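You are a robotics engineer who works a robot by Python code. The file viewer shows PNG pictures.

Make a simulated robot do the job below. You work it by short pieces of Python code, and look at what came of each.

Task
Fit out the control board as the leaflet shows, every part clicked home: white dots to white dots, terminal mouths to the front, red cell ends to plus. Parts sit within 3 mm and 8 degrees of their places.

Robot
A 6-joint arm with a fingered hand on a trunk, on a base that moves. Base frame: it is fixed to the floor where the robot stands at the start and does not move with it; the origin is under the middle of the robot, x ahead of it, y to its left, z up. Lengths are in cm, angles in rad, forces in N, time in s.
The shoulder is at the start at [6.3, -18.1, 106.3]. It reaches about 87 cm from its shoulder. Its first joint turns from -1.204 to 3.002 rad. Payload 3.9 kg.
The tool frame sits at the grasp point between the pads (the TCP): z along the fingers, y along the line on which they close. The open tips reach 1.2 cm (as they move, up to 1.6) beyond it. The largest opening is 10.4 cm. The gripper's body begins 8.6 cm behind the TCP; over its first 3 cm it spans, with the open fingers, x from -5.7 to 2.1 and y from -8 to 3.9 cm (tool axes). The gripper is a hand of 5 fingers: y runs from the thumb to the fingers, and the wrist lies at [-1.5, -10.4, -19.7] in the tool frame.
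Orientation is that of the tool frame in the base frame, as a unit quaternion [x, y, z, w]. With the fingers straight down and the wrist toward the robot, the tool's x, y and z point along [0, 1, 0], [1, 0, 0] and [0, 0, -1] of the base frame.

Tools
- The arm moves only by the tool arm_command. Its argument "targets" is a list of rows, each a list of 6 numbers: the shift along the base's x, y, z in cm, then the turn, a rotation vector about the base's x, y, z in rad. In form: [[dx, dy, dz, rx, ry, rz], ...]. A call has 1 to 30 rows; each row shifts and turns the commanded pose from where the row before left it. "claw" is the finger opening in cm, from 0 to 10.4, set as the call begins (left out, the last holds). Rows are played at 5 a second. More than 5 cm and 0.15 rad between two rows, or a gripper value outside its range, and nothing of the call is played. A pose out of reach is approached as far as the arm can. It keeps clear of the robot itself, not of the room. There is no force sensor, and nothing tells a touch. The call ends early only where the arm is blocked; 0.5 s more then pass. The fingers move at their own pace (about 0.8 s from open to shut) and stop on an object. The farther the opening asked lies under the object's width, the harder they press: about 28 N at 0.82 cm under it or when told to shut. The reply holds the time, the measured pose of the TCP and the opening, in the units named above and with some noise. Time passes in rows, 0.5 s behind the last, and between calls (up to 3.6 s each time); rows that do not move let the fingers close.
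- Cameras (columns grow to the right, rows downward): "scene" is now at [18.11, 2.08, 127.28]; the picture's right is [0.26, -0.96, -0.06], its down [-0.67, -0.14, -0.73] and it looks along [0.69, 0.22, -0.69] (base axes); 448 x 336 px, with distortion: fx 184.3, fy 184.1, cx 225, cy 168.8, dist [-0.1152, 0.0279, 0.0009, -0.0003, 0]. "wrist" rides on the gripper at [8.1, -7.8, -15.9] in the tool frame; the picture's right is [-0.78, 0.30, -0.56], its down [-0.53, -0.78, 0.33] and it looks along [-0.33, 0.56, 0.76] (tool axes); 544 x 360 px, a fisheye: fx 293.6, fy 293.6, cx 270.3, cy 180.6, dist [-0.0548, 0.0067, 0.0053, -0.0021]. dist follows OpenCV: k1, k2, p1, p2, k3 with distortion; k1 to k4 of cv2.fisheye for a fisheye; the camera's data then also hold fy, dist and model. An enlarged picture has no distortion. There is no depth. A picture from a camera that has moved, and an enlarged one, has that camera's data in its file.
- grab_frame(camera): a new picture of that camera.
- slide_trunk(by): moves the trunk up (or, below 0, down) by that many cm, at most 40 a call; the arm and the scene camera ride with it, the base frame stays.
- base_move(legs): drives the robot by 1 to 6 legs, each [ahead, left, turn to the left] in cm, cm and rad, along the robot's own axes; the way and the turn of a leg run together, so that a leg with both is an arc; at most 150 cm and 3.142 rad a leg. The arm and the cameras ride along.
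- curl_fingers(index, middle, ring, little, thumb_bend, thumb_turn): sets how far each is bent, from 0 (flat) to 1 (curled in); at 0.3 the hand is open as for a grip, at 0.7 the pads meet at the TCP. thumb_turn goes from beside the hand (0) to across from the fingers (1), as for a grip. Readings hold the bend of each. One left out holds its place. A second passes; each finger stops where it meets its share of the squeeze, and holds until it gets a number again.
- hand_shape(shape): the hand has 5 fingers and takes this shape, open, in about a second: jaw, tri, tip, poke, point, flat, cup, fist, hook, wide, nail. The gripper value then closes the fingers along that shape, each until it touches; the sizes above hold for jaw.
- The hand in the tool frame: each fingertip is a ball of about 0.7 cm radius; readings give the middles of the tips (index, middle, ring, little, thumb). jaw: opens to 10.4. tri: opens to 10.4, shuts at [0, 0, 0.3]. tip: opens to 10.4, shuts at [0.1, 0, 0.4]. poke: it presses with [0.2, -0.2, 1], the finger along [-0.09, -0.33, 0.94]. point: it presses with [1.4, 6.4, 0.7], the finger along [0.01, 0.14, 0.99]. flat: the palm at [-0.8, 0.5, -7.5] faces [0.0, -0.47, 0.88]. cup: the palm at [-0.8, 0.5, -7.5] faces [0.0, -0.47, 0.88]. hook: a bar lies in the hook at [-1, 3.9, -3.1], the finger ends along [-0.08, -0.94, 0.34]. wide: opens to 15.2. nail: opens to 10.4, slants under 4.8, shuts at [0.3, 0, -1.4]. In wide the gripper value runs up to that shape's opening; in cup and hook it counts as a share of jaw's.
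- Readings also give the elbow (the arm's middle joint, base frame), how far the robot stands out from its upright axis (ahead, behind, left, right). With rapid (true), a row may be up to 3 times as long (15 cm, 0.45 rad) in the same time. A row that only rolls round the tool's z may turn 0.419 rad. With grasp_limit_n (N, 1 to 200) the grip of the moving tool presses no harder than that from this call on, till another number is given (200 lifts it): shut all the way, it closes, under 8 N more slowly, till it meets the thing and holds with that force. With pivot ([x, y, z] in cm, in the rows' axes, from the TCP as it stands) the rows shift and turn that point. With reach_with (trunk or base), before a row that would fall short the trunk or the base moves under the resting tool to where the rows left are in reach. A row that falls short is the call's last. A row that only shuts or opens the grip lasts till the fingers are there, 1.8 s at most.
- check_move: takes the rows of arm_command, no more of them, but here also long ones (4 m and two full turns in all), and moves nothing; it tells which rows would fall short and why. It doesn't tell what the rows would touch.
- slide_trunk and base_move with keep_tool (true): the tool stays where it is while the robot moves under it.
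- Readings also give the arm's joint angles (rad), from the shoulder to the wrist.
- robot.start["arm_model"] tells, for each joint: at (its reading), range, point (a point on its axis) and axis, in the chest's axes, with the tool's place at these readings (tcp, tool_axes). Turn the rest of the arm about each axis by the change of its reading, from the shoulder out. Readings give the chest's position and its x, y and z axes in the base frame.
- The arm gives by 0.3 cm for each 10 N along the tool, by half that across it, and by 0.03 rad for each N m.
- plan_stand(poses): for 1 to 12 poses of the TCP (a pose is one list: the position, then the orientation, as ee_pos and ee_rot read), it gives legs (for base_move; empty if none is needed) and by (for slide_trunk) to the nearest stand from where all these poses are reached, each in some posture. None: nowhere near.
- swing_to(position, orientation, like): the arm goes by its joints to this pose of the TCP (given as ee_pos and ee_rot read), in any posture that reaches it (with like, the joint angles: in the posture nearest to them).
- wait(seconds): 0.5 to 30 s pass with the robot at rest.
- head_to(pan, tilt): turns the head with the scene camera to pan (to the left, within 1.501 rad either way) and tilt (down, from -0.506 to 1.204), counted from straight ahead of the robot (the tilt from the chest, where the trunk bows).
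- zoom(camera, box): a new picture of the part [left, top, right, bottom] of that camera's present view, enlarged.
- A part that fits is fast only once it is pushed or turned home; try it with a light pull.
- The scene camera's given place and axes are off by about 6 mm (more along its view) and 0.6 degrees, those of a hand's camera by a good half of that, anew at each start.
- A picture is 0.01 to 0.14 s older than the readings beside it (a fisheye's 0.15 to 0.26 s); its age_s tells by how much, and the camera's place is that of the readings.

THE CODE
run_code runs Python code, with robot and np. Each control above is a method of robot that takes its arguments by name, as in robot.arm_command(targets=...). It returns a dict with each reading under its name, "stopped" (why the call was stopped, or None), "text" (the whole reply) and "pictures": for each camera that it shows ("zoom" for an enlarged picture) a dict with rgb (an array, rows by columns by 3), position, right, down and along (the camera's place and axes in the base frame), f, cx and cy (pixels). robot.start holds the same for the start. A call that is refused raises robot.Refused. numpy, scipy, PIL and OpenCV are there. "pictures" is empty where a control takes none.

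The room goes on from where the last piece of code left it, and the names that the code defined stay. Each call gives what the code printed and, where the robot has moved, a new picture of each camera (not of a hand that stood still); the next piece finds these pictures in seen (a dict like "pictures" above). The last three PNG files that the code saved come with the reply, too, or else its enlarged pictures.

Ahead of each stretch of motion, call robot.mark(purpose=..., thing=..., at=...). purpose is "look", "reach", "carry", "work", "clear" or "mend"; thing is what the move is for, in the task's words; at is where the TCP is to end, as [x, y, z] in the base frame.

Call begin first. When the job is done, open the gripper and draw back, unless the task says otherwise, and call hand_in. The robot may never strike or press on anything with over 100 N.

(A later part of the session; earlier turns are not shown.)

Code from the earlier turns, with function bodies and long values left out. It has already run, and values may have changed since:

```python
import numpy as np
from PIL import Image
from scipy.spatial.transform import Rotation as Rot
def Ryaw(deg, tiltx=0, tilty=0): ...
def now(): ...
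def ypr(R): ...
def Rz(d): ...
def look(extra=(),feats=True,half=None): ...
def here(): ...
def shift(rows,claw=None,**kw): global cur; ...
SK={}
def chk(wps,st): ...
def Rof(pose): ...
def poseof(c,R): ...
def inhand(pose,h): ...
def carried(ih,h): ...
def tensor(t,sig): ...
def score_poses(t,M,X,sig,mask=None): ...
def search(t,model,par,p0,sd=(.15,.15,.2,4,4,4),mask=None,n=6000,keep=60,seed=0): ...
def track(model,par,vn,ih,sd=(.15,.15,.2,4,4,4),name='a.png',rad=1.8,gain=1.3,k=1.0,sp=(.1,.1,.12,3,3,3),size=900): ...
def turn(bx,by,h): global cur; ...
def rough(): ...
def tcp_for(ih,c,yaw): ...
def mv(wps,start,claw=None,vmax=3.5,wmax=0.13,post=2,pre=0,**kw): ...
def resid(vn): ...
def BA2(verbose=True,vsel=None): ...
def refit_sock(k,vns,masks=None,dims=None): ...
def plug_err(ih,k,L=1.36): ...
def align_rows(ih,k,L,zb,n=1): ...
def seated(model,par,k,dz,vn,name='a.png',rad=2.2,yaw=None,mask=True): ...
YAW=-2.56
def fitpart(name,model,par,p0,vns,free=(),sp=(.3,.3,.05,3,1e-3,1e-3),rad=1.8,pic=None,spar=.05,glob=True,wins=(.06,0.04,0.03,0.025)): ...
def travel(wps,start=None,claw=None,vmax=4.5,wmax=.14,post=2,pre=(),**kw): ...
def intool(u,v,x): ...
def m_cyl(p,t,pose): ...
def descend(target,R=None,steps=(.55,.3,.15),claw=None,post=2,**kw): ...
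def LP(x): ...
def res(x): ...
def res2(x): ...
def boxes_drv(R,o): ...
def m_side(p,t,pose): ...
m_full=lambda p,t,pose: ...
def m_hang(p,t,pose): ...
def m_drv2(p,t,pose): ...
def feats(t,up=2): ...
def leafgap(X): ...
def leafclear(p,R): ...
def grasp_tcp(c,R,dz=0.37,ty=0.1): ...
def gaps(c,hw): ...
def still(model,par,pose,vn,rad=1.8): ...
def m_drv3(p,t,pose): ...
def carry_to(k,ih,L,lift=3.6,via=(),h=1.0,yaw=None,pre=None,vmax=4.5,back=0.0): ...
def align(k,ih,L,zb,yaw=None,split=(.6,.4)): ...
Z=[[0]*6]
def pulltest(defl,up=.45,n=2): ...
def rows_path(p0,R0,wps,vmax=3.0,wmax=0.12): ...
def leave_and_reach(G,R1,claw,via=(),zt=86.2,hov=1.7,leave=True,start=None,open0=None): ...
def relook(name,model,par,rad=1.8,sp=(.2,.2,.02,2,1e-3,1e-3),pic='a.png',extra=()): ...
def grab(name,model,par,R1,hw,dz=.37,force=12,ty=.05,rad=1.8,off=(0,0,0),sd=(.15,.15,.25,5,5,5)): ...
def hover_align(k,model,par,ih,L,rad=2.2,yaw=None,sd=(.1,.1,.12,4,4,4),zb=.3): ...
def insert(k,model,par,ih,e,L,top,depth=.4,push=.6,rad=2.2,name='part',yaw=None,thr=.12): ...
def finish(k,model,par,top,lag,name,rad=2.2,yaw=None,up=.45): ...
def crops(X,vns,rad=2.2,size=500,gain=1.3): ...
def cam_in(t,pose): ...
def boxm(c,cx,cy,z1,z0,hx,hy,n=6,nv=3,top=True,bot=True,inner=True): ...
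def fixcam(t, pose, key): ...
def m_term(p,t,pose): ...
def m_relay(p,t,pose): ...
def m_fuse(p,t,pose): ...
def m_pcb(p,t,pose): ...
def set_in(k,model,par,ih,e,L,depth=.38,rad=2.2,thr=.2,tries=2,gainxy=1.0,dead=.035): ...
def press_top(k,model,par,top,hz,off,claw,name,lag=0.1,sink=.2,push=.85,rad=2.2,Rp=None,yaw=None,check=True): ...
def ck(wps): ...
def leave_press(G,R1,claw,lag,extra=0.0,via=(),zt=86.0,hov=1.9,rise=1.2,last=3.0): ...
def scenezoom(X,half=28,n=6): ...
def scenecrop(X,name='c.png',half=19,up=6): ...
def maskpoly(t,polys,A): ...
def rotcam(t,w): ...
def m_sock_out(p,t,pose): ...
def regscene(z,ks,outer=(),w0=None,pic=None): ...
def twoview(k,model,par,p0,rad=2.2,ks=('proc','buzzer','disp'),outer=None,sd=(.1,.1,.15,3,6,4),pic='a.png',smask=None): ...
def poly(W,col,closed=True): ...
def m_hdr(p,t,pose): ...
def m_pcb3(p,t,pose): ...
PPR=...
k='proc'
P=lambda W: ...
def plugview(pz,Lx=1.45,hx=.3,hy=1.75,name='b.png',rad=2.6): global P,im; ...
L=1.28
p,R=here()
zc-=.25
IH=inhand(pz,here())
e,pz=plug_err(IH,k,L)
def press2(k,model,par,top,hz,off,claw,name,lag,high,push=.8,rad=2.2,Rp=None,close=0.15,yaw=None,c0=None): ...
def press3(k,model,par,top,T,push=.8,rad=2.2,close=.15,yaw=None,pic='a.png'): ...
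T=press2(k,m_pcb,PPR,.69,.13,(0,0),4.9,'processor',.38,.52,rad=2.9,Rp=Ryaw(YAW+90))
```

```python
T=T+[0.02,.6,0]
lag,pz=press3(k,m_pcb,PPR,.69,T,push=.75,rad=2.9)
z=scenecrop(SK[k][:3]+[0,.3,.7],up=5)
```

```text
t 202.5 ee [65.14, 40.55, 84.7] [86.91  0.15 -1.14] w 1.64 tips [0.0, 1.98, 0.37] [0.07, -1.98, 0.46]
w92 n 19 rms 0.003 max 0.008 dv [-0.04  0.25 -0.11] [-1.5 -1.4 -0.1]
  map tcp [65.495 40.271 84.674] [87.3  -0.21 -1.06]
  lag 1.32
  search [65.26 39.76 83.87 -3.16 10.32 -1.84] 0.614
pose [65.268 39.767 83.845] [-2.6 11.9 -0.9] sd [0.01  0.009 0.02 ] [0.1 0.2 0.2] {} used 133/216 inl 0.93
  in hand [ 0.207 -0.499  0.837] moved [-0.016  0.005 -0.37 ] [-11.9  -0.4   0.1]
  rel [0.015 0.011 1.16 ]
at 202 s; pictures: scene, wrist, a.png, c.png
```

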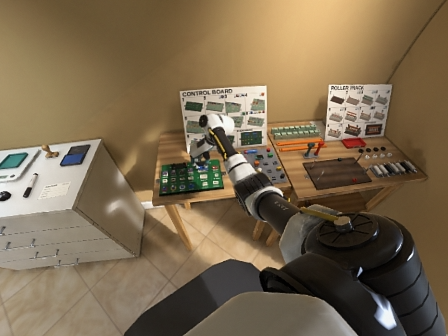

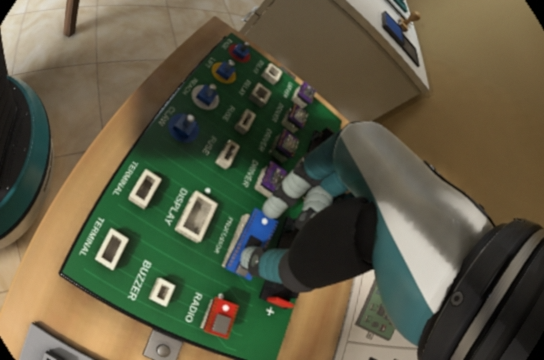

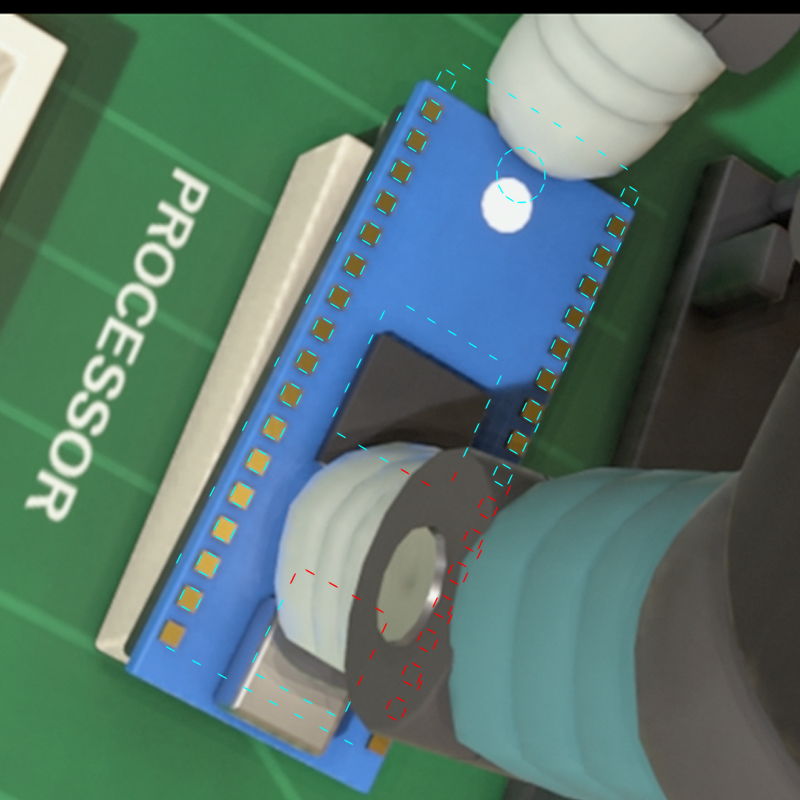

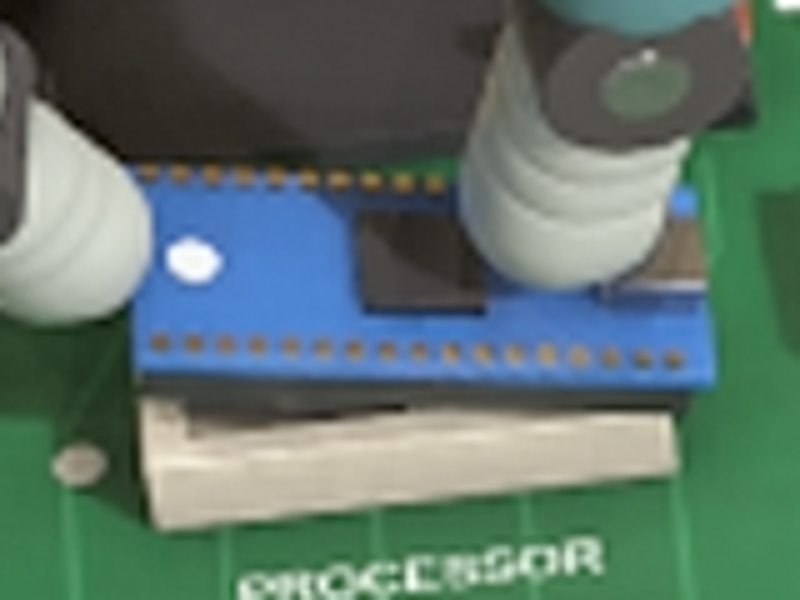

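```python
robot.mark(purpose='mend',thing='processor',at=[65.2,40.3,85.7])
shift([[0,0,.7],[0,0,.65],[0,0,.5],[0,0,.5]]+Z*2,claw=3.0)
pz=twoview(k,m_pcb,PPR,np.r_[SK[k][:2]+[0,-.15],SK[k][2]+1.05,YAW,8,0],rad=2.9,ks=('buzzer','disp'),outer=['proc'],sd=(.06,.12,.15,1,4,2))
def corners(pz,hx,hy,Lx=1.28):
    for sy in(1,-1): print('  plug corner',sy,(Rz(-YAW)@(pz[:3]+Rof(pz)@[0,sy*hy,-Lx]-SK[k][:3])).round(3))
corners(pz,.45,1.75)
```

```text
t 204.0 ee [65.15, 40.73, 85.64] [87.25  0.92 -0.32] w 3.23 tips [0.02, 2.12, 0.4] [0.08, -2.28, 0.23]
w93 n 20 rms 0.003 max 0.008 dv [-0.07  0.21  0.1 ] [-2.8 -0.7 -1.6]
  map tcp [65.336 40.459 85.507] [87.42  0.46 -0.21]
pose [65.248 39.533 83.782] [-2.5 11.6 -0.7] sd [0.006 0.005 0.014] [0.1 0.2 0.2] {} used 172/216 inl 0.87
scene reg [  3.09  -7.7  -12.24] n 115 inl 0.90
pose [65.241 39.526 83.807] [-2.6 11.5 -0.9] sd [0.003 0.002 0.006] [0.1 0.1 0.2] {} used 376/432 inl 0.83
  rel. socket [-0.002 -0.232  1.121] score 1.04
  plug corner 1 [0.006 1.739 0.217]
  plug corner -1 [ 0.005 -1.69  -0.483]
at 204 s; pictures: scene, wrist, a.png
```

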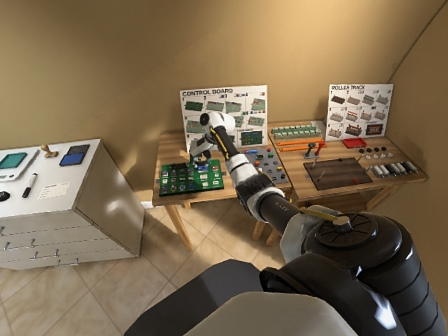

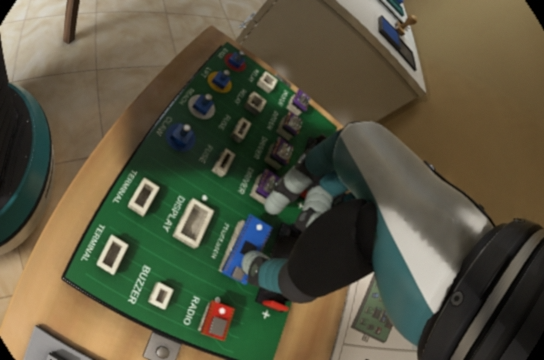

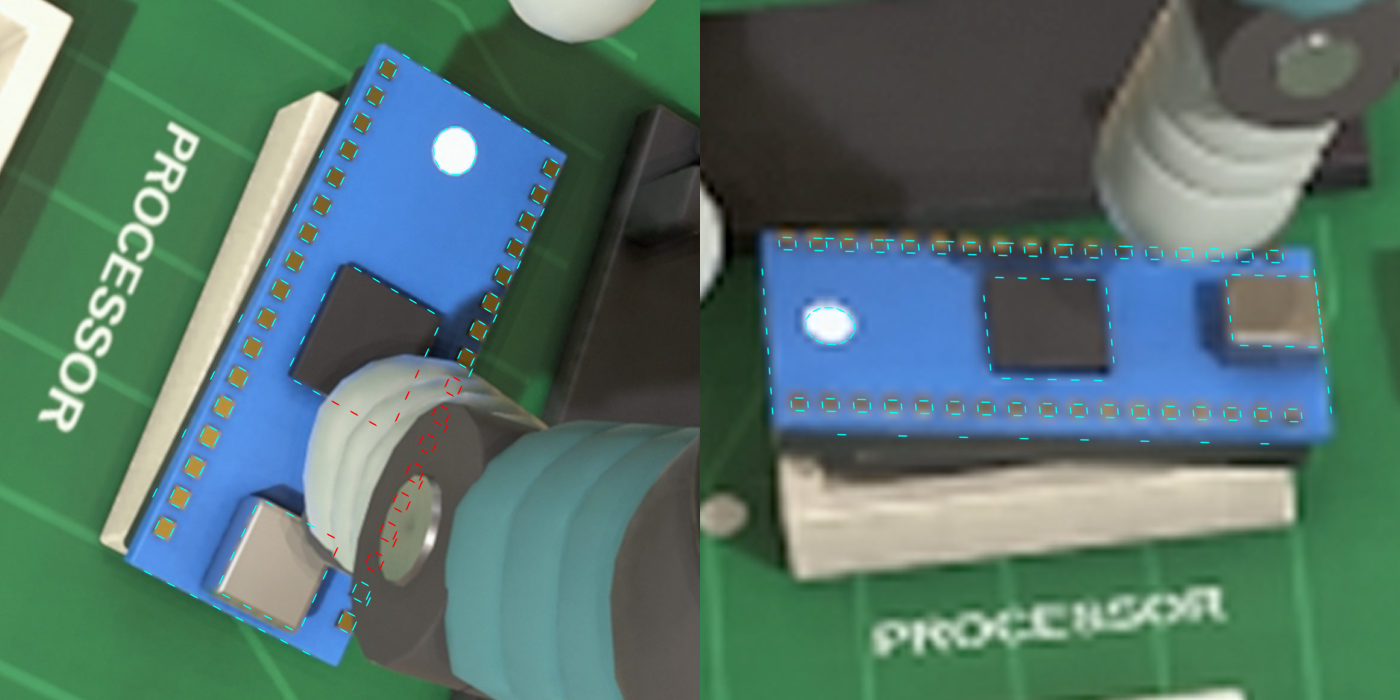

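```python
robot.mark(purpose='work',thing='processor',at=[65.3,40.35,84.2])
shift(Z,claw=0.15,grasp_limit_n=20)
p,R=here();zc=p[2]-1.25
shift([[-.08,-.08,-.45],[0,0,-.3],[0,0,-.25],[0,0,-.25]]+Z*2)
pz=twoview(k,m_pcb,PPR,np.r_[SK[k][:2]+[0,-.05],SK[k][2]+1.0,YAW,3,0],rad=2.9,ks=('buzzer','disp'),outer=['proc'],sd=(.05,.06,.15,1,4,2));print('lag',here()[0][2]-zc)
corners(pz,.45,1.75)
```

```text
t 205.7 ee [65.14, 40.73, 85.63] [87.25  0.81 -0.32] w 0.0 tips [0.21, 0.56, 0.43] [0.0, -0.67, 0.39]
t 207.2 ee [65.09, 40.63, 84.81] [87.02  0.81 -0.21] w 0.0 tips [0.17, 0.14, 0.38] [-0.48, -0.32, 0.27]
w94 n 19 rms 0.002 max 0.008 dv [-0.02  0.3  -0.07] [-1.4 -2.4  0.8]
  map tcp [65.334 40.366 84.666] [87.39  0.25 -0.22]
pose [65.287 39.699 83.823] [-2.6  4.   0.4] sd [0.007 0.006 0.015] [0.1 0.2 0.2] {} used 146/216 inl 0.89
scene reg [  2.93  -7.62 -12.12] n 115 inl 0.96
pose [65.289 39.701 83.823] [-2.6  4.1  0.2] sd [0.003 0.002 0.006] [0.1 0.1 0.2] {} used 344/432 inl 0.85
  rel. socket [ 0.039 -0.055  1.137] score 0.88
lag 0.40893021171210364
  plug corner 1 [ 0.03   1.782 -0.015]
  plug corner -1 [ 0.029 -1.709 -0.264]
at 207 s; pictures: scene, wrist, a.png
```

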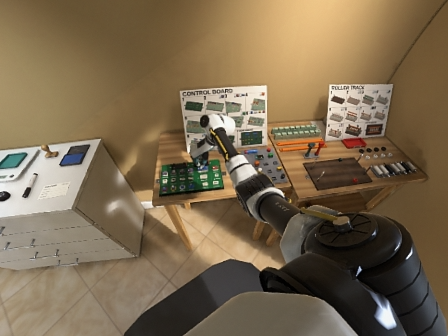

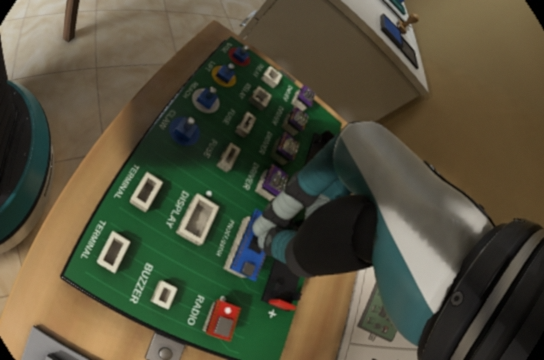

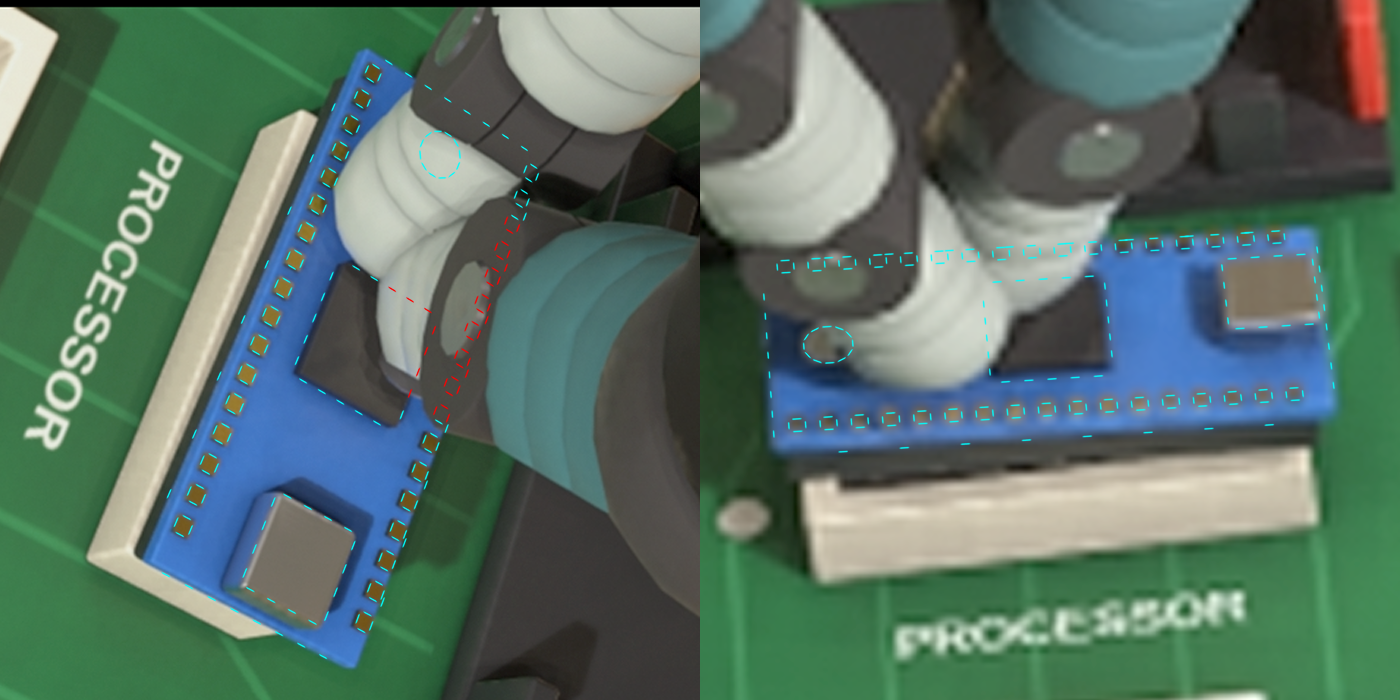

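```python
shift([[0,0,.5],[0,-.1,.7]])
cur=robot.hand_shape(shape='poke');print(cur['text'])
pz=twoview(k,m_pcb,PPR,pz,rad=2.9,ks=('buzzer','disp'),outer=['proc'],sd=(.05,.06,.1,1,3,2));corners(pz,.45,1.75)
z=scenezoom(SK[k][:3]+[0,.3,2.7],24,2);Image.fromarray(z['rgb'].astype(np.uint8)).resize((896,666),Image.BICUBIC).save('c.png')
```

```text
t 208.0 ee [65.03, 40.46, 85.63] [87.25  0.81 -0.32] w 0.0 tips [0.17, 0.14, 0.38] [-0.41, -0.45, 0.23]
time_s: 209.6
ee_pos: [65.06, 40.44, 85.61]
ee_rot: [0.025, 1.0, -0.003, -0.007]
width: 0.0
shape: poke
bend: [0.69, 0.91, 0.91, 0.92, 1.0, 0.94]
fingertips: [[0.18, 0.35, 0.46], [-0.89, -0.25, -4.5], [-2.51, -0.73, -4.9], [-3.75, -0.97, -5.64], [1.13, 0.0, -3.79]]
joint angles: [0.705, 0.291, 0.0, 1.143, 0.834, -1.599, -1.133]
elbow: [34.58, 26.86, 103.77]
trunk travel left (down, up): [-36.9, 8.8]
robot x, y, heading: [2.05, 42.46, 0.419]
stands out: [63.8, 29.4, 28.4, 42.5]
chest position: [-0.32, 41.34, 126.54]
chest axes: [[0.9146, 0.4037, -0.0236], [-0.4037, 0.9149, 0.0028], [0.0227, 0.0069, 0.9997]]
head pan, tilt: [-0.599, 0.848]
w95 n 17 rms 0.003 max 0.010 dv [ 0.01  0.19 -0.04] [-1.4 -2.7 -1.3]
  map tcp [65.233 40.271 85.51 ] [87.42  0.41 -0.21]
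pose [65.3   39.694 83.808] [-2.8  3.7 -0.5] sd [0.009 0.006 0.018] [0.1 0.2 0.2] {} used 147/216 inl 0.85
scene reg [  3.04  -7.7  -12.45] n 115 inl 0.92
pose [65.298 39.695 83.814] [-2.7  4.  -0.2] sd [0.003 0.002 0.006] [0.1 0.1 0.2] {} used 359/432 inl 0.80
  rel. socket [ 0.047 -0.06   1.128] score 0.93
  plug corner 1 [ 0.052  1.774 -0.027]
  plug corner -1 [ 0.042 -1.717 -0.27 ]
at 210 s; pictures: scene, wrist, a.png, c.png
```

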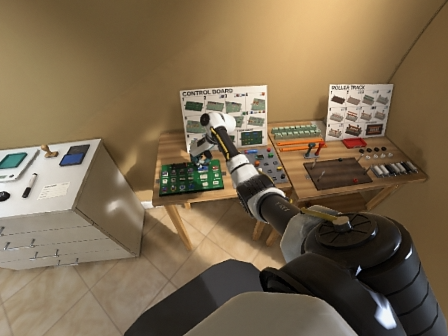

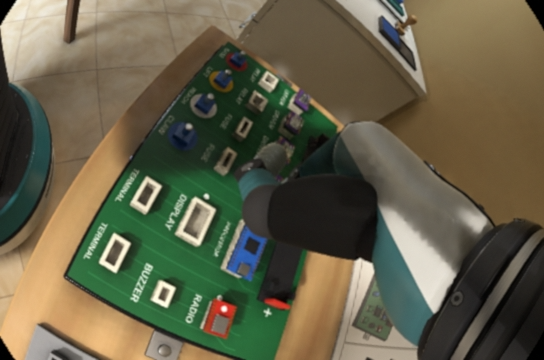

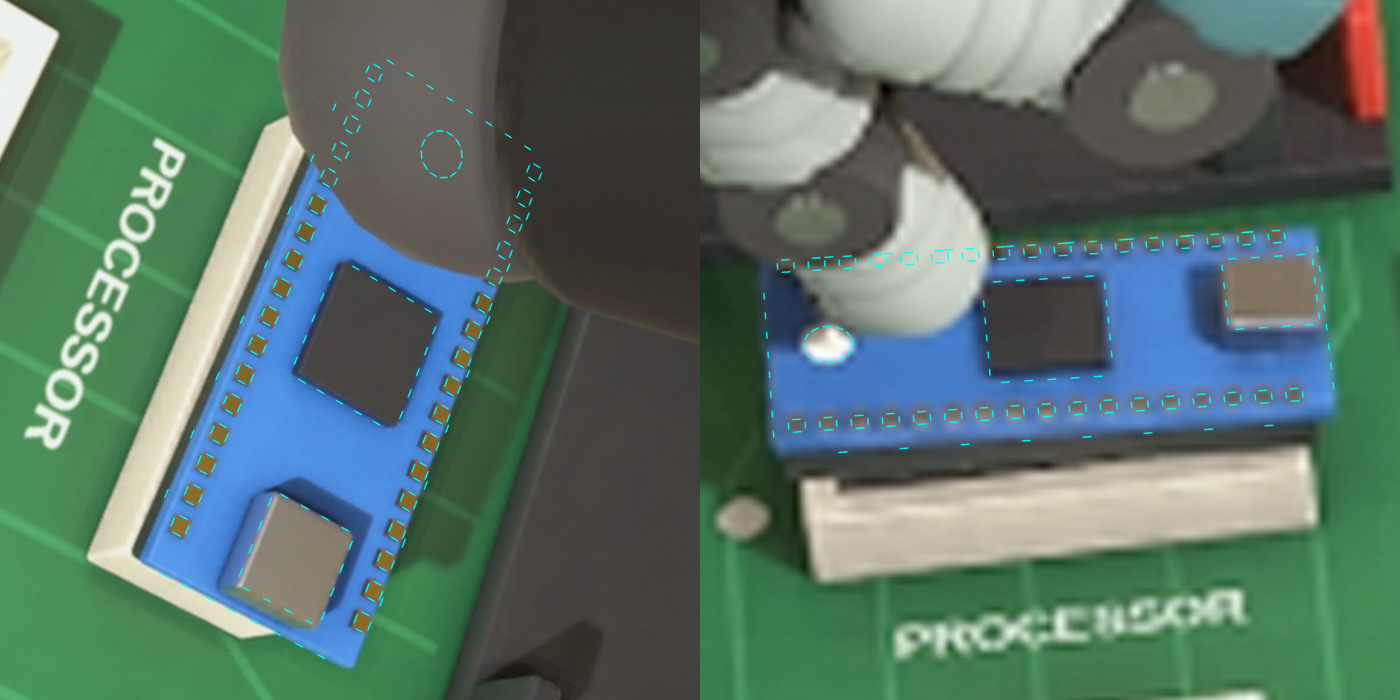

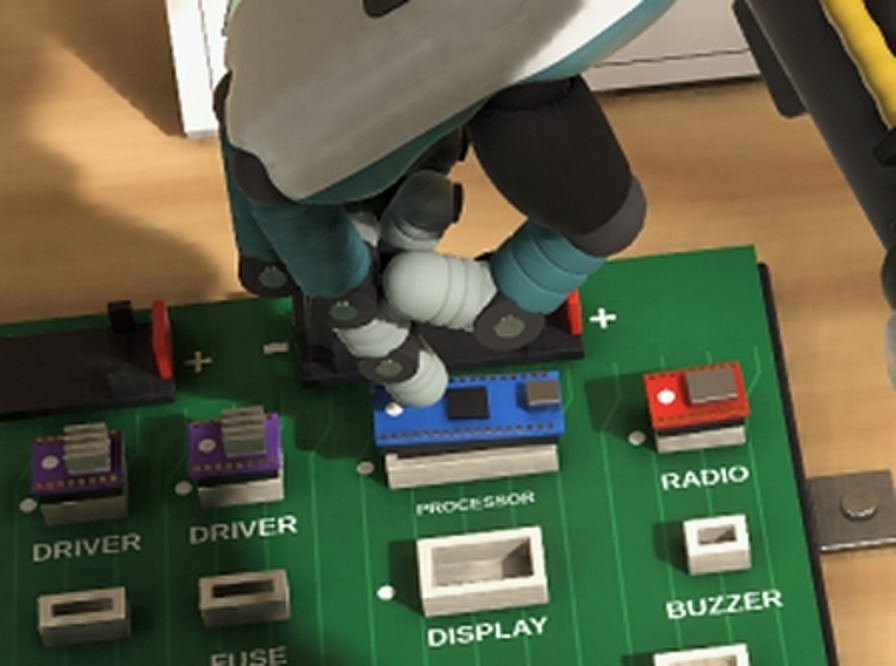

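```python
p,R=here();robot.mark(purpose='work',thing='processor',at=[65.35,39.7,84.45]);zc=p[2]-1.15
shift([[.12,-.42,-.3],[0,0,-.3],[0,0,-.2],[-.1,-.12,-.1],[0,0,-.25]]+Z*2)
pz=twoview(k,m_pcb,PPR,np.r_[SK[k][:2]+[0,-.05],SK[k][2]+1.0,YAW,1,0],rad=2.9,ks=('buzzer','disp'),outer=['proc'],sd=(.05,.06,.15,1,3,2));print('lag',here()[0][2]-zc)
corners(pz,.45,1.75)
```

```text
t 211.5 ee [65.01, 40.19, 84.63] [87.25  0.8  -0.1 ] w 0.0 tips [0.22, 0.12, 0.23] [0.6, -0.3, -4.1]
w96 n 19 rms 0.003 max 0.010 dv [ 0.03  0.38 -0.11] [-1.3 -1.2 -2. ]
  map tcp [65.331 39.821 84.506] [87.45  0.3  -0.1 ]
pose [65.248 39.584 83.762] [-1.9  9.8 -1.5] sd [0.006 0.006 0.013] [0.1 0.2 0.3] {} used 149/216 inl 0.81
scene reg [  3.02  -7.7  -12.34] n 115 inl 0.93
pose [65.215 39.546 83.853] [-2.4  8.6 -2.8] sd [0.003 0.003 0.006] [0.1 0.2 0.2] {} used 334/432 inl 0.71
  rel. socket [-0.029 -0.212  1.167] score 0.74
lag 0.14567109173636084
  plug corner 1 [0.016 1.713 0.17 ]
  plug corner -1 [ 0.035 -1.747 -0.363]
at 212 s; pictures: scene, wrist, a.png
```

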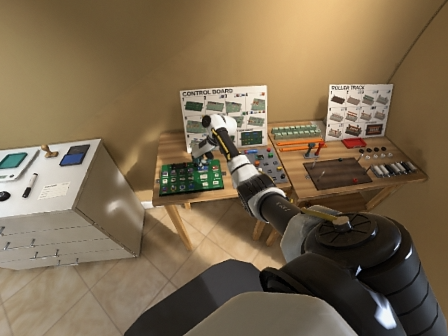

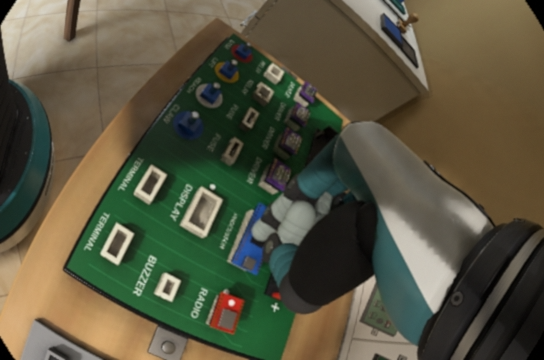

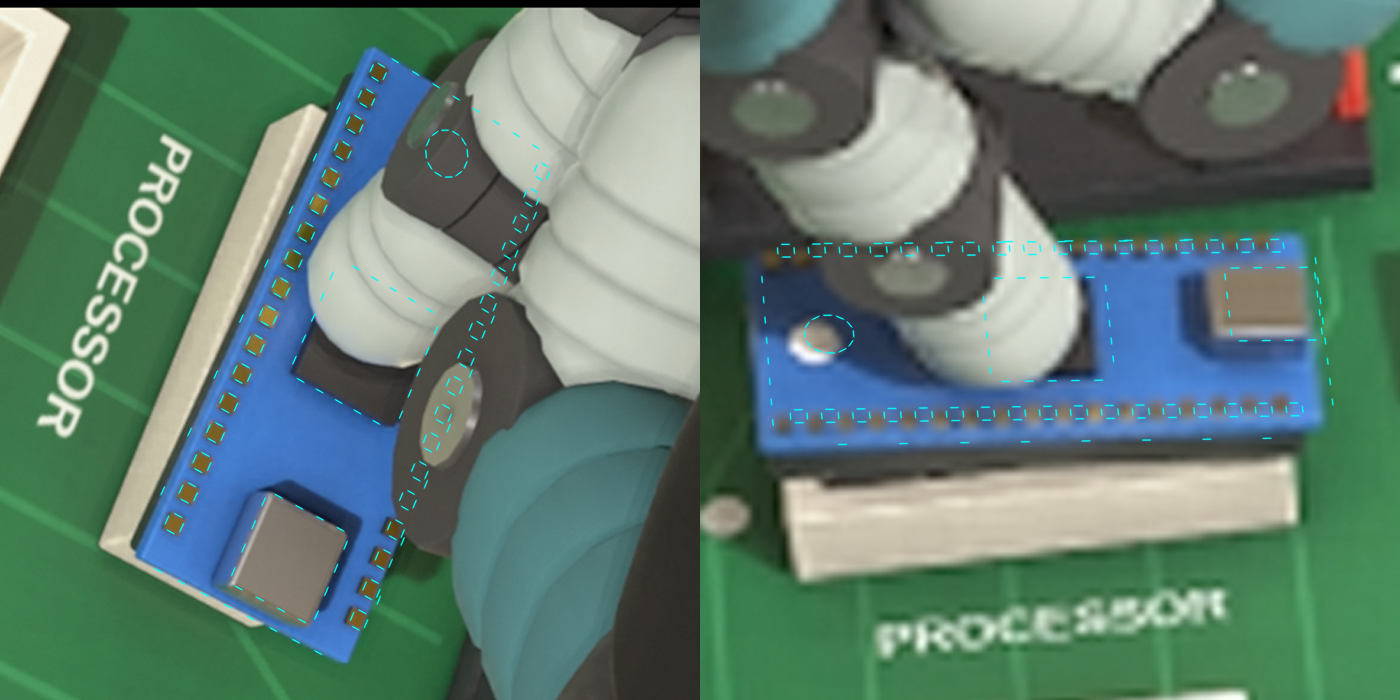

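```python
pz=twoview(k,m_pcb,PPR,np.r_[SK[k][:2]+[0,-.1],SK[k][2]+1.1,YAW,5,0],rad=2.9,ks=('buzzer','disp'),outer=['proc'],sd=(.05,.08,.1,1,4,2));print('lag',here()[0][2]-zc)
corners(pz,.45,1.75);print(cur['fingertips'],robot.grab_frame(camera='wrist')['text'])
```

```text
w97 n 19 rms 0.003 max 0.010 dv [ 0.03  0.38 -0.11] [-1.3 -1.2 -2. ]
  map tcp [65.331 39.821 84.506] [87.45  0.3  -0.1 ]
pose [65.241 39.572 83.795] [-2.2  9.5 -2.8] sd [0.006 0.006 0.013] [0.1 0.2 0.2] {} used 143/216 inl 0.86
scene reg [  3.04  -7.7  -12.36] n 115 inl 0.92
pose [65.215 39.544 83.862] [-2.5  8.6 -3.4] sd [0.003 0.003 0.006] [0.1 0.2 0.2] {} used 329/432 inl 0.71
  rel. socket [-0.028 -0.214  1.176] score 0.78
lag 0.14580941336076592
  plug corner 1 [0.03  1.71  0.179]
  plug corner -1 [ 0.048 -1.749 -0.354]
[[0.22, 0.12, 0.23], [-0.93, -0.4, -4.71], [-2.5, -0.69, -5.53], [-3.74, -0.89, -6.08], [0.6, -0.3, -4.1]] taken
at 212 s; pictures: a.png
```

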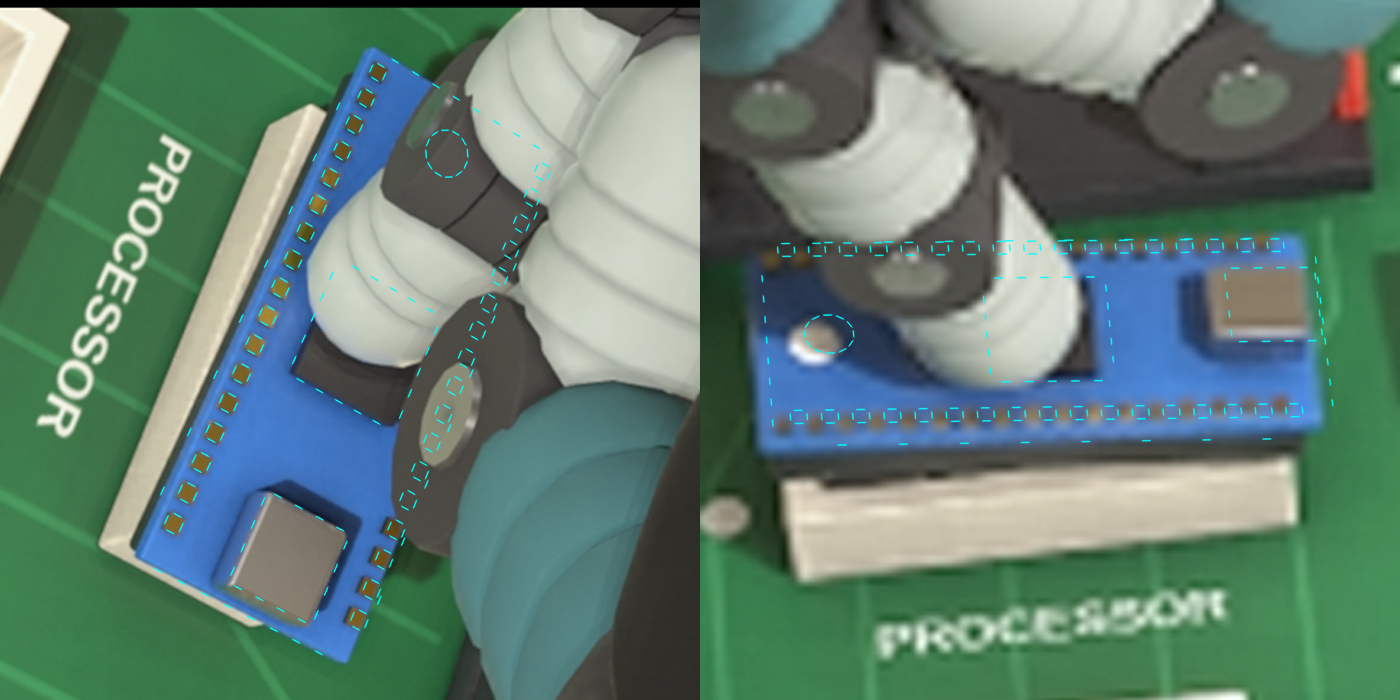

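```python
robot.mark(purpose='mend',thing='processor',at=[65.3,39.95,85.6])
shift([[0,0,.6],[0,.1,.7]])
cur=robot.hand_shape(shape='tip');print(cur['fingertips'],cur['width'])
shift(Z,claw=0.55,grasp_limit_n=200)
pz=twoview(k,m_pcb,PPR,np.r_[SK[k][:2]+[0,-.1],SK[k][2]+1.1,YAW,5,0],rad=2.9,ks=('buzzer','disp'),outer=['proc'],sd=(.05,.08,.1,1,4,2))
corners(pz,.45,1.75)
```

```text
t 212.4 ee [65.08, 39.88, 85.69] [87.25  0.81 -0.21] w 0.0 tips [0.22, 0.12, 0.23] [0.6, -0.3, -4.1]
[[0.04, 5.57, 0.33], [-0.93, -0.4, -4.71], [-2.5, -0.69, -5.53], [-3.74, -0.89, -6.08], [0.08, -5.56, 0.3]] 9.46
t 215.6 ee [65.11, 39.9, 85.68] [87.25  0.81 -0.21] w 0.56 tips [0.14, 0.71, 0.39] [0.0, -0.91, 0.23]
w98 n 19 rms 0.003 max 0.011 dv [ 0.03  0.2  -0.01] [-3.6 -1.5 -2. ]
  map tcp [65.306 39.772 85.588] [87.41  0.43 -0.21]
pose [65.247 39.684 83.756] [-2.7  5.3 -1.1] sd [0.007 0.007 0.016] [0.1 0.2 0.2] {} used 141/216 inl 0.94
scene reg [  3.23  -7.72 -12.51] n 115 inl 0.93
pose [65.237 39.674 83.785] [-2.7  5.4 -1.1] sd [0.003 0.002 0.006] [0.1 0.1 0.2] {} used 337/432 inl 0.79
  rel. socket [-0.013 -0.083  1.099] score 0.83
  plug corner 1 [ 0.01  1.78 -0.01]
  plug corner -1 [ 1.000e-03 -1.705e+00 -3.400e-01]
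at 216 s; pictures: scene, wrist, a.png
```

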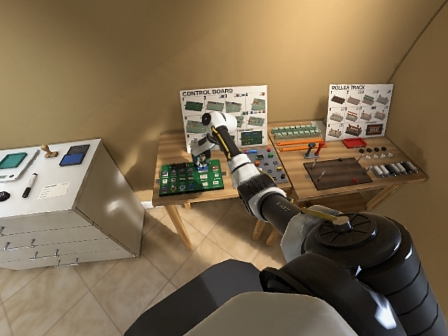

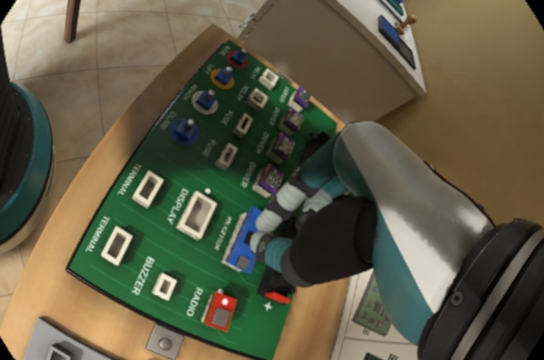

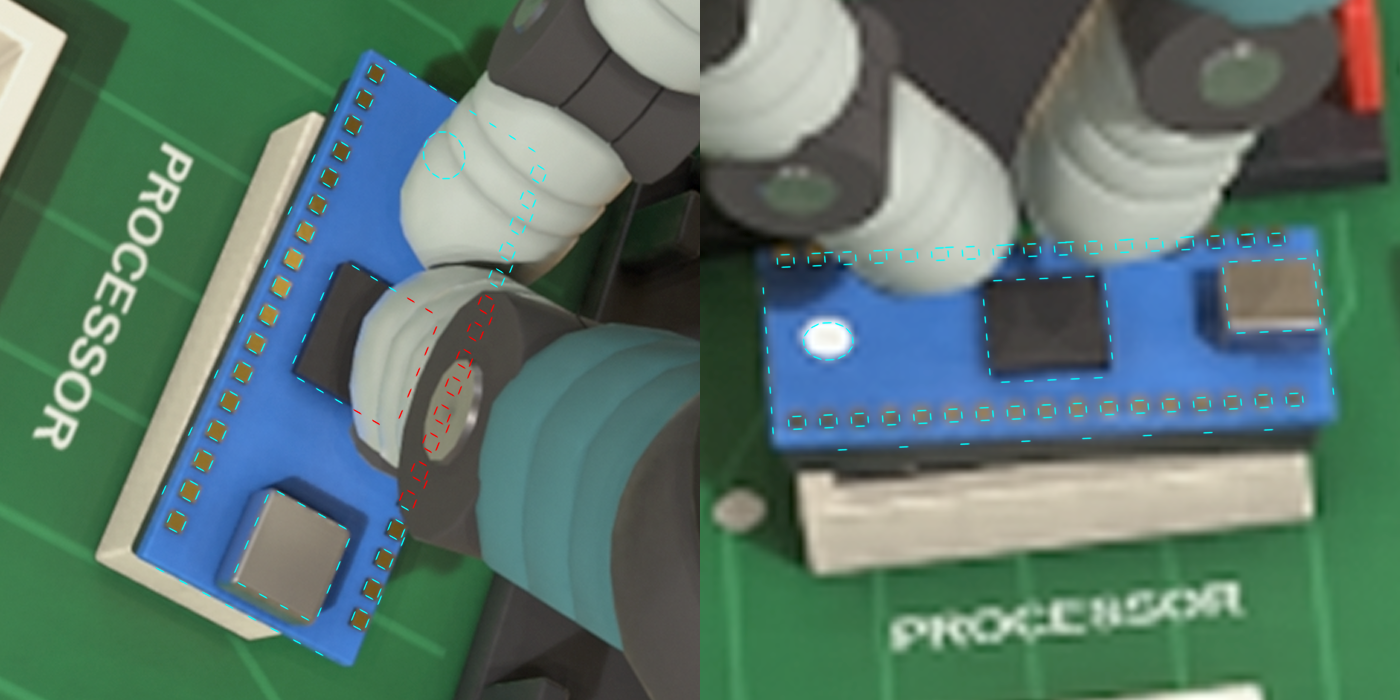

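```python
p,R=here();robot.mark(purpose='work',thing='processor',at=[65.3,39.9,84.6]);zc=84.5
d=zc-p[2]
shift([[0,.28,d*.5],[0,0,d*.3],[0,0,d*.2],[0,-.08,0],[0,-.08,0]]+Z*3)
pz=twoview(k,m_pcb,PPR,np.r_[SK[k][:2]+[0,-.05],SK[k][2]+1.1,YAW,2,0],rad=2.9,ks=('buzzer','disp'),outer=['proc'],sd=(.05,.06,.1,1,3,2));print('lag',here()[0][2]-zc)
corners(pz,.45,1.75)
```

```text
t 217.7 ee [65.1, 40.22, 84.88] [8.725e+01 8.000e-01 2.000e-02] w 0.52 tips [0.16, 0.85, 0.45] [-0.03, -1.07, 0.26]
w99 n 19 rms 0.003 max 0.009 dv [0.01 0.24 0.01] [-0.4 -2.2 -0.9]
  map tcp [65.281 39.998 84.682] [ 8.743e+01  4.100e-01 -5.000e-02]
pose [65.243 39.703 83.774] [-2.6  4.1 -1.5] sd [0.007 0.007 0.016] [0.1 0.2 0.2] {} used 136/216 inl 0.93
scene reg [  2.76  -7.67 -11.88] n 115 inl 0.95
pose [65.241 39.699 83.785] [-2.7  4.  -1.6] sd [0.003 0.003 0.006] [0.1 0.1 0.2] {} used 320/432 inl 0.79
  rel. socket [-0.01  -0.058  1.099] score 0.81
lag 0.18163743070167016
  plug corner 1 [ 0.023  1.778 -0.054]
  plug corner -1 [ 0.02  -1.714 -0.301]
at 218 s; pictures: scene, wrist, a.png
```

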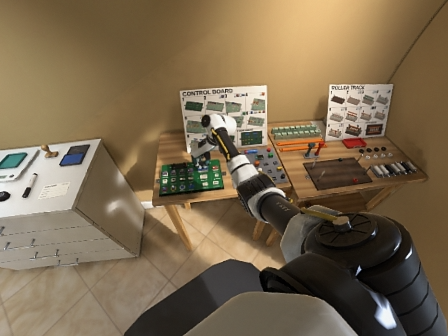

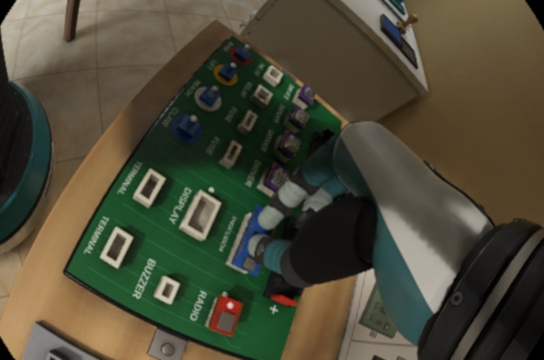

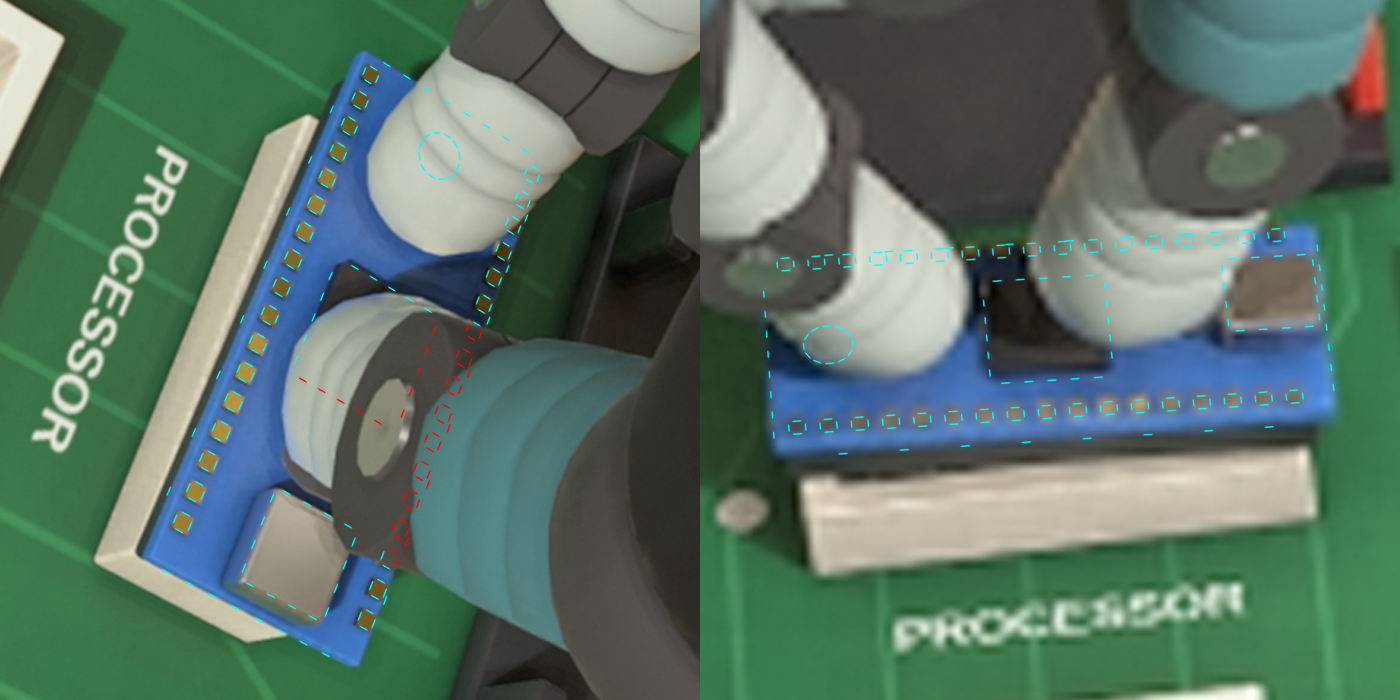

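```python
shift([[0,.12,-.1],[0,0,-.2]]+Z*3);zc-=.3
pz=twoview(k,m_pcb,PPR,np.r_[SK[k][:2],SK[k][2]+1.05,YAW,1,0],rad=2.9,ks=('buzzer','disp'),outer=['proc'],sd=(.05,.06,.12,1,3,2));print('lag',here()[0][2]-zc)
corners(pz,.45,1.75)
```

```text
t 218.8 ee [65.15, 40.37, 84.69] [87.25  0.8  -0.1 ] w 0.52 tips [0.11, 0.99, 0.51] [0.14, -0.98, 0.36]
w100 n 19 rms 0.004 max 0.017 dv [-0.02  0.29 -0.04] [-2.1 -2.2  0.1]
  map tcp [65.324 40.111 84.53 ] [ 8.748e+01  4.100e-01 -2.000e-02]
pose [65.197 39.813 83.77 ] [-2.9 -1.6 -3. ] sd [0.008 0.008 0.018] [0.1 0.1 0.2] {} used 132/216 inl 0.92
scene reg [  2.88  -7.58 -12.18] n 115 inl 0.95
pose [65.196 39.812 83.777] [-2.9 -1.6 -3. ] sd [0.003 0.003 0.007] [0.1 0.1 0.2] {} used 312/432 inl 0.79
  rel. socket [-0.06   0.053  1.091] score 0.77
lag 0.3303156159926601
  plug corner 1 [ 0.019  1.769 -0.231]
  plug corner -1 [-0.004 -1.73  -0.142]
at 219 s; pictures: scene, wrist, a.png
```

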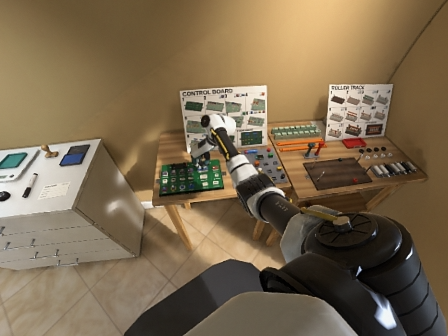

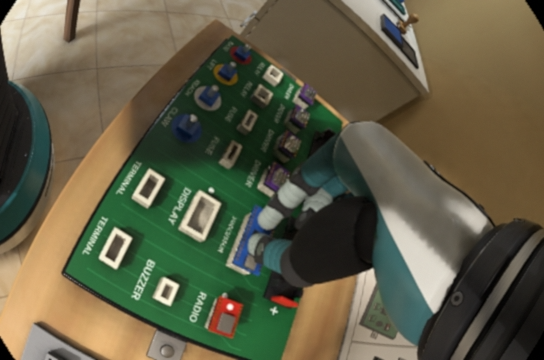

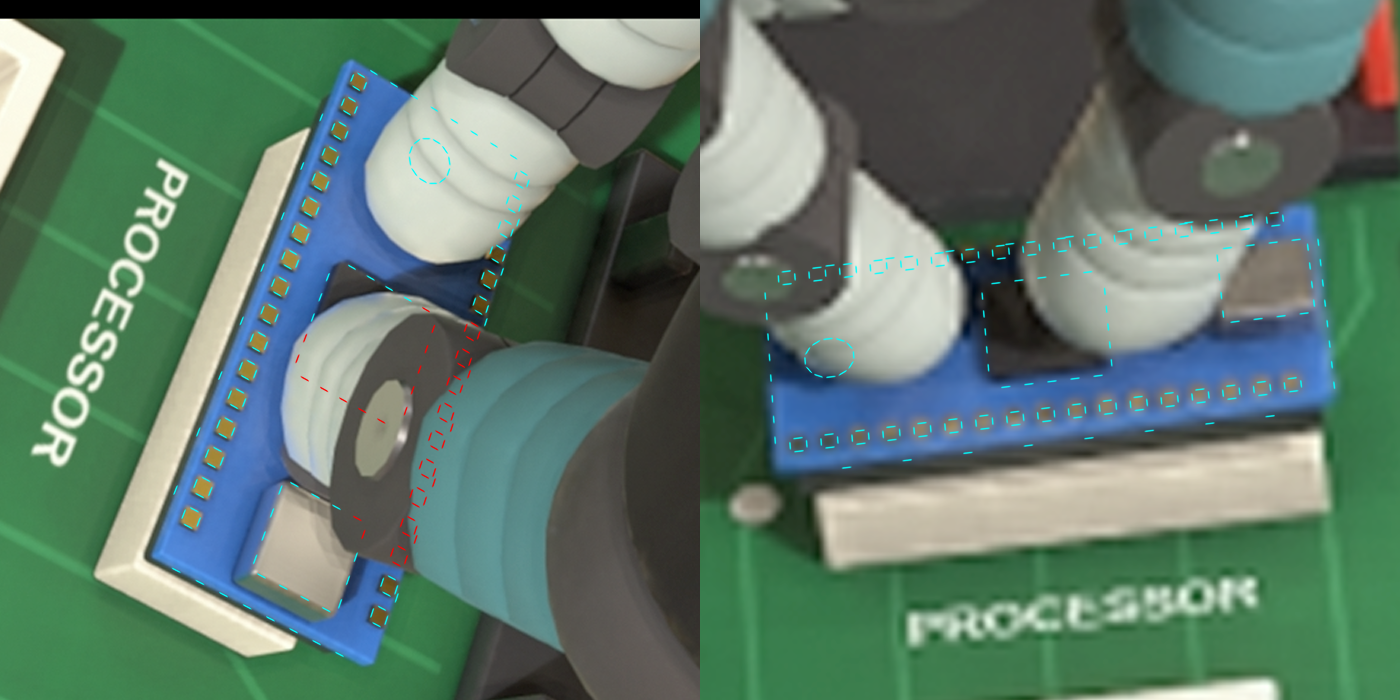

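```python
shift([[0.02,-.02,-.2],[0,0,-.25],[0,0,-.25]]+Z*3);zc-=.7
pz=twoview(k,m_pcb,PPR,np.r_[SK[k][:2],SK[k][2]+.85,YAW,0,0],rad=2.9,ks=('buzzer','disp'),outer=['proc'],sd=(.05,.06,.18,1,2,2));print('lag',here()[0][2]-zc)
corners(pz,.45,1.75)
```

```text
t 220.1 ee [65.09, 40.31, 84.23] [8.725e+01 8.000e-01 2.000e-02] w 0.6 tips [0.11, 0.99, 0.51] [0.12, -1.08, 0.31]
w101 n 19 rms 0.004 max 0.008 dv [-0.01  0.25 -0.1 ] [-3.4 -2.3 -1.3]
  map tcp [65.389 40.114 84.196] [8.744e+01 2.300e-01 6.000e-02]
pose [65.239 39.804 83.412] [-2.8 -1.2 -1.7] sd [0.008 0.007 0.017] [0.1 0.1 0.2] {} used 133/216 inl 0.91
scene reg [  2.93  -7.66 -12.22] n 115 inl 0.97
pose [65.229 39.793 83.438] [-2.9 -1.3 -1.8] sd [0.003 0.003 0.006] [0.1 0.1 0.2] {} used 316/432 inl 0.80
  rel. socket [-0.026  0.035  0.752] score 0.78
lag 0.6964826310957335
  plug corner 1 [ 0.026  1.757 -0.565]
  plug corner -1 [ 0.006 -1.742 -0.49 ]
at 220 s; pictures: scene, wrist, a.png
```

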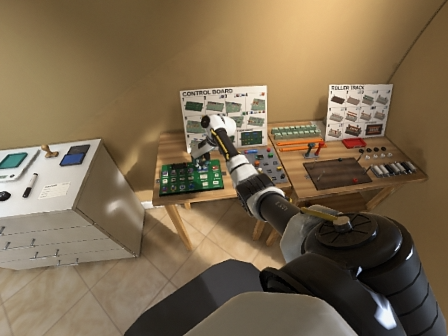

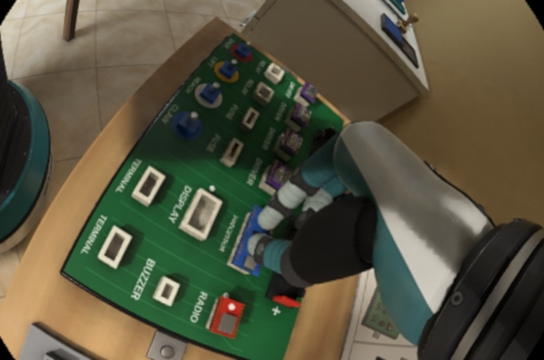

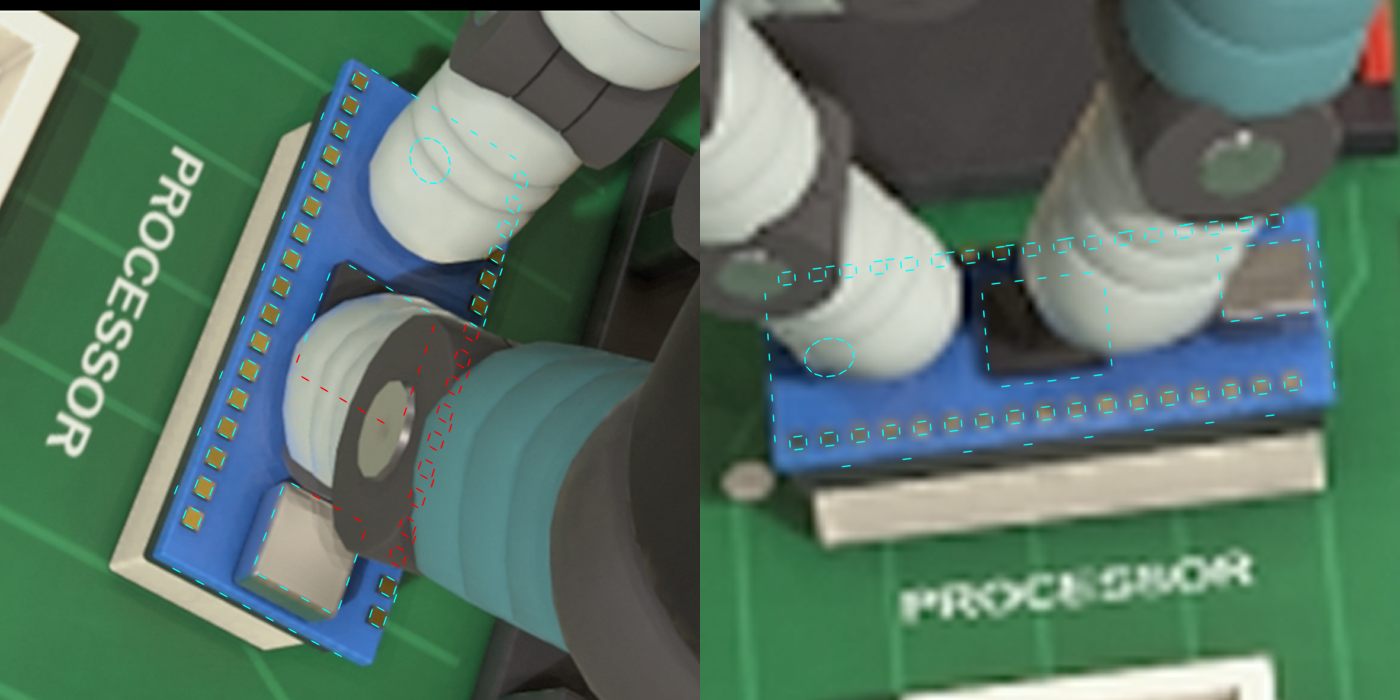

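```python
shift([[0.02,-.05,-.18],[0,0,-.17]]+Z*3);zc-=.35
pz=twoview(k,m_pcb,PPR,np.r_[SK[k][:2],SK[k][2]+.7,YAW,0,0],rad=2.9,ks=('buzzer','disp'),outer=['proc'],sd=(.04,.04,.08,1,1,2));lag=here()[0][2]-zc;print('lag',lag)
corners(pz,.45,1.75)
```

```text
t 221.6 ee [65.32, 40.21, 84.17] [87.14  0.35 -0.33] w 0.74 tips [0.25, 0.42, 0.22] [-0.02, -0.67, 0.14]
w102 n 19 rms 0.003 max 0.012 dv [ 0.02  0.23 -0.01] [-2.7 -1.4 -1.7]
  map tcp [65.522 39.905 83.987] [ 8.736e+01  4.000e-02 -2.700e-01]
pose [65.262 39.789 83.367] [-2.8 -0.4 -0.5] sd [0.008 0.007 0.017] [0.1 0.1 0.2] {} used 132/216 inl 0.93
scene reg [  3.1   -7.63 -12.44] n 115 inl 0.97
pose [65.256 39.782 83.389] [-2.9 -0.5 -0.9] sd [0.003 0.003 0.006] [0.1 0.1 0.2] {} used 319/432 inl 0.79
  rel. socket [0.002 0.026 0.703] score 0.77
lag 0.8373349610271532
  plug corner 1 [ 0.033  1.766 -0.589]
  plug corner -1 [ 0.014 -1.734 -0.564]
at 222 s; pictures: scene, wrist, a.png
```

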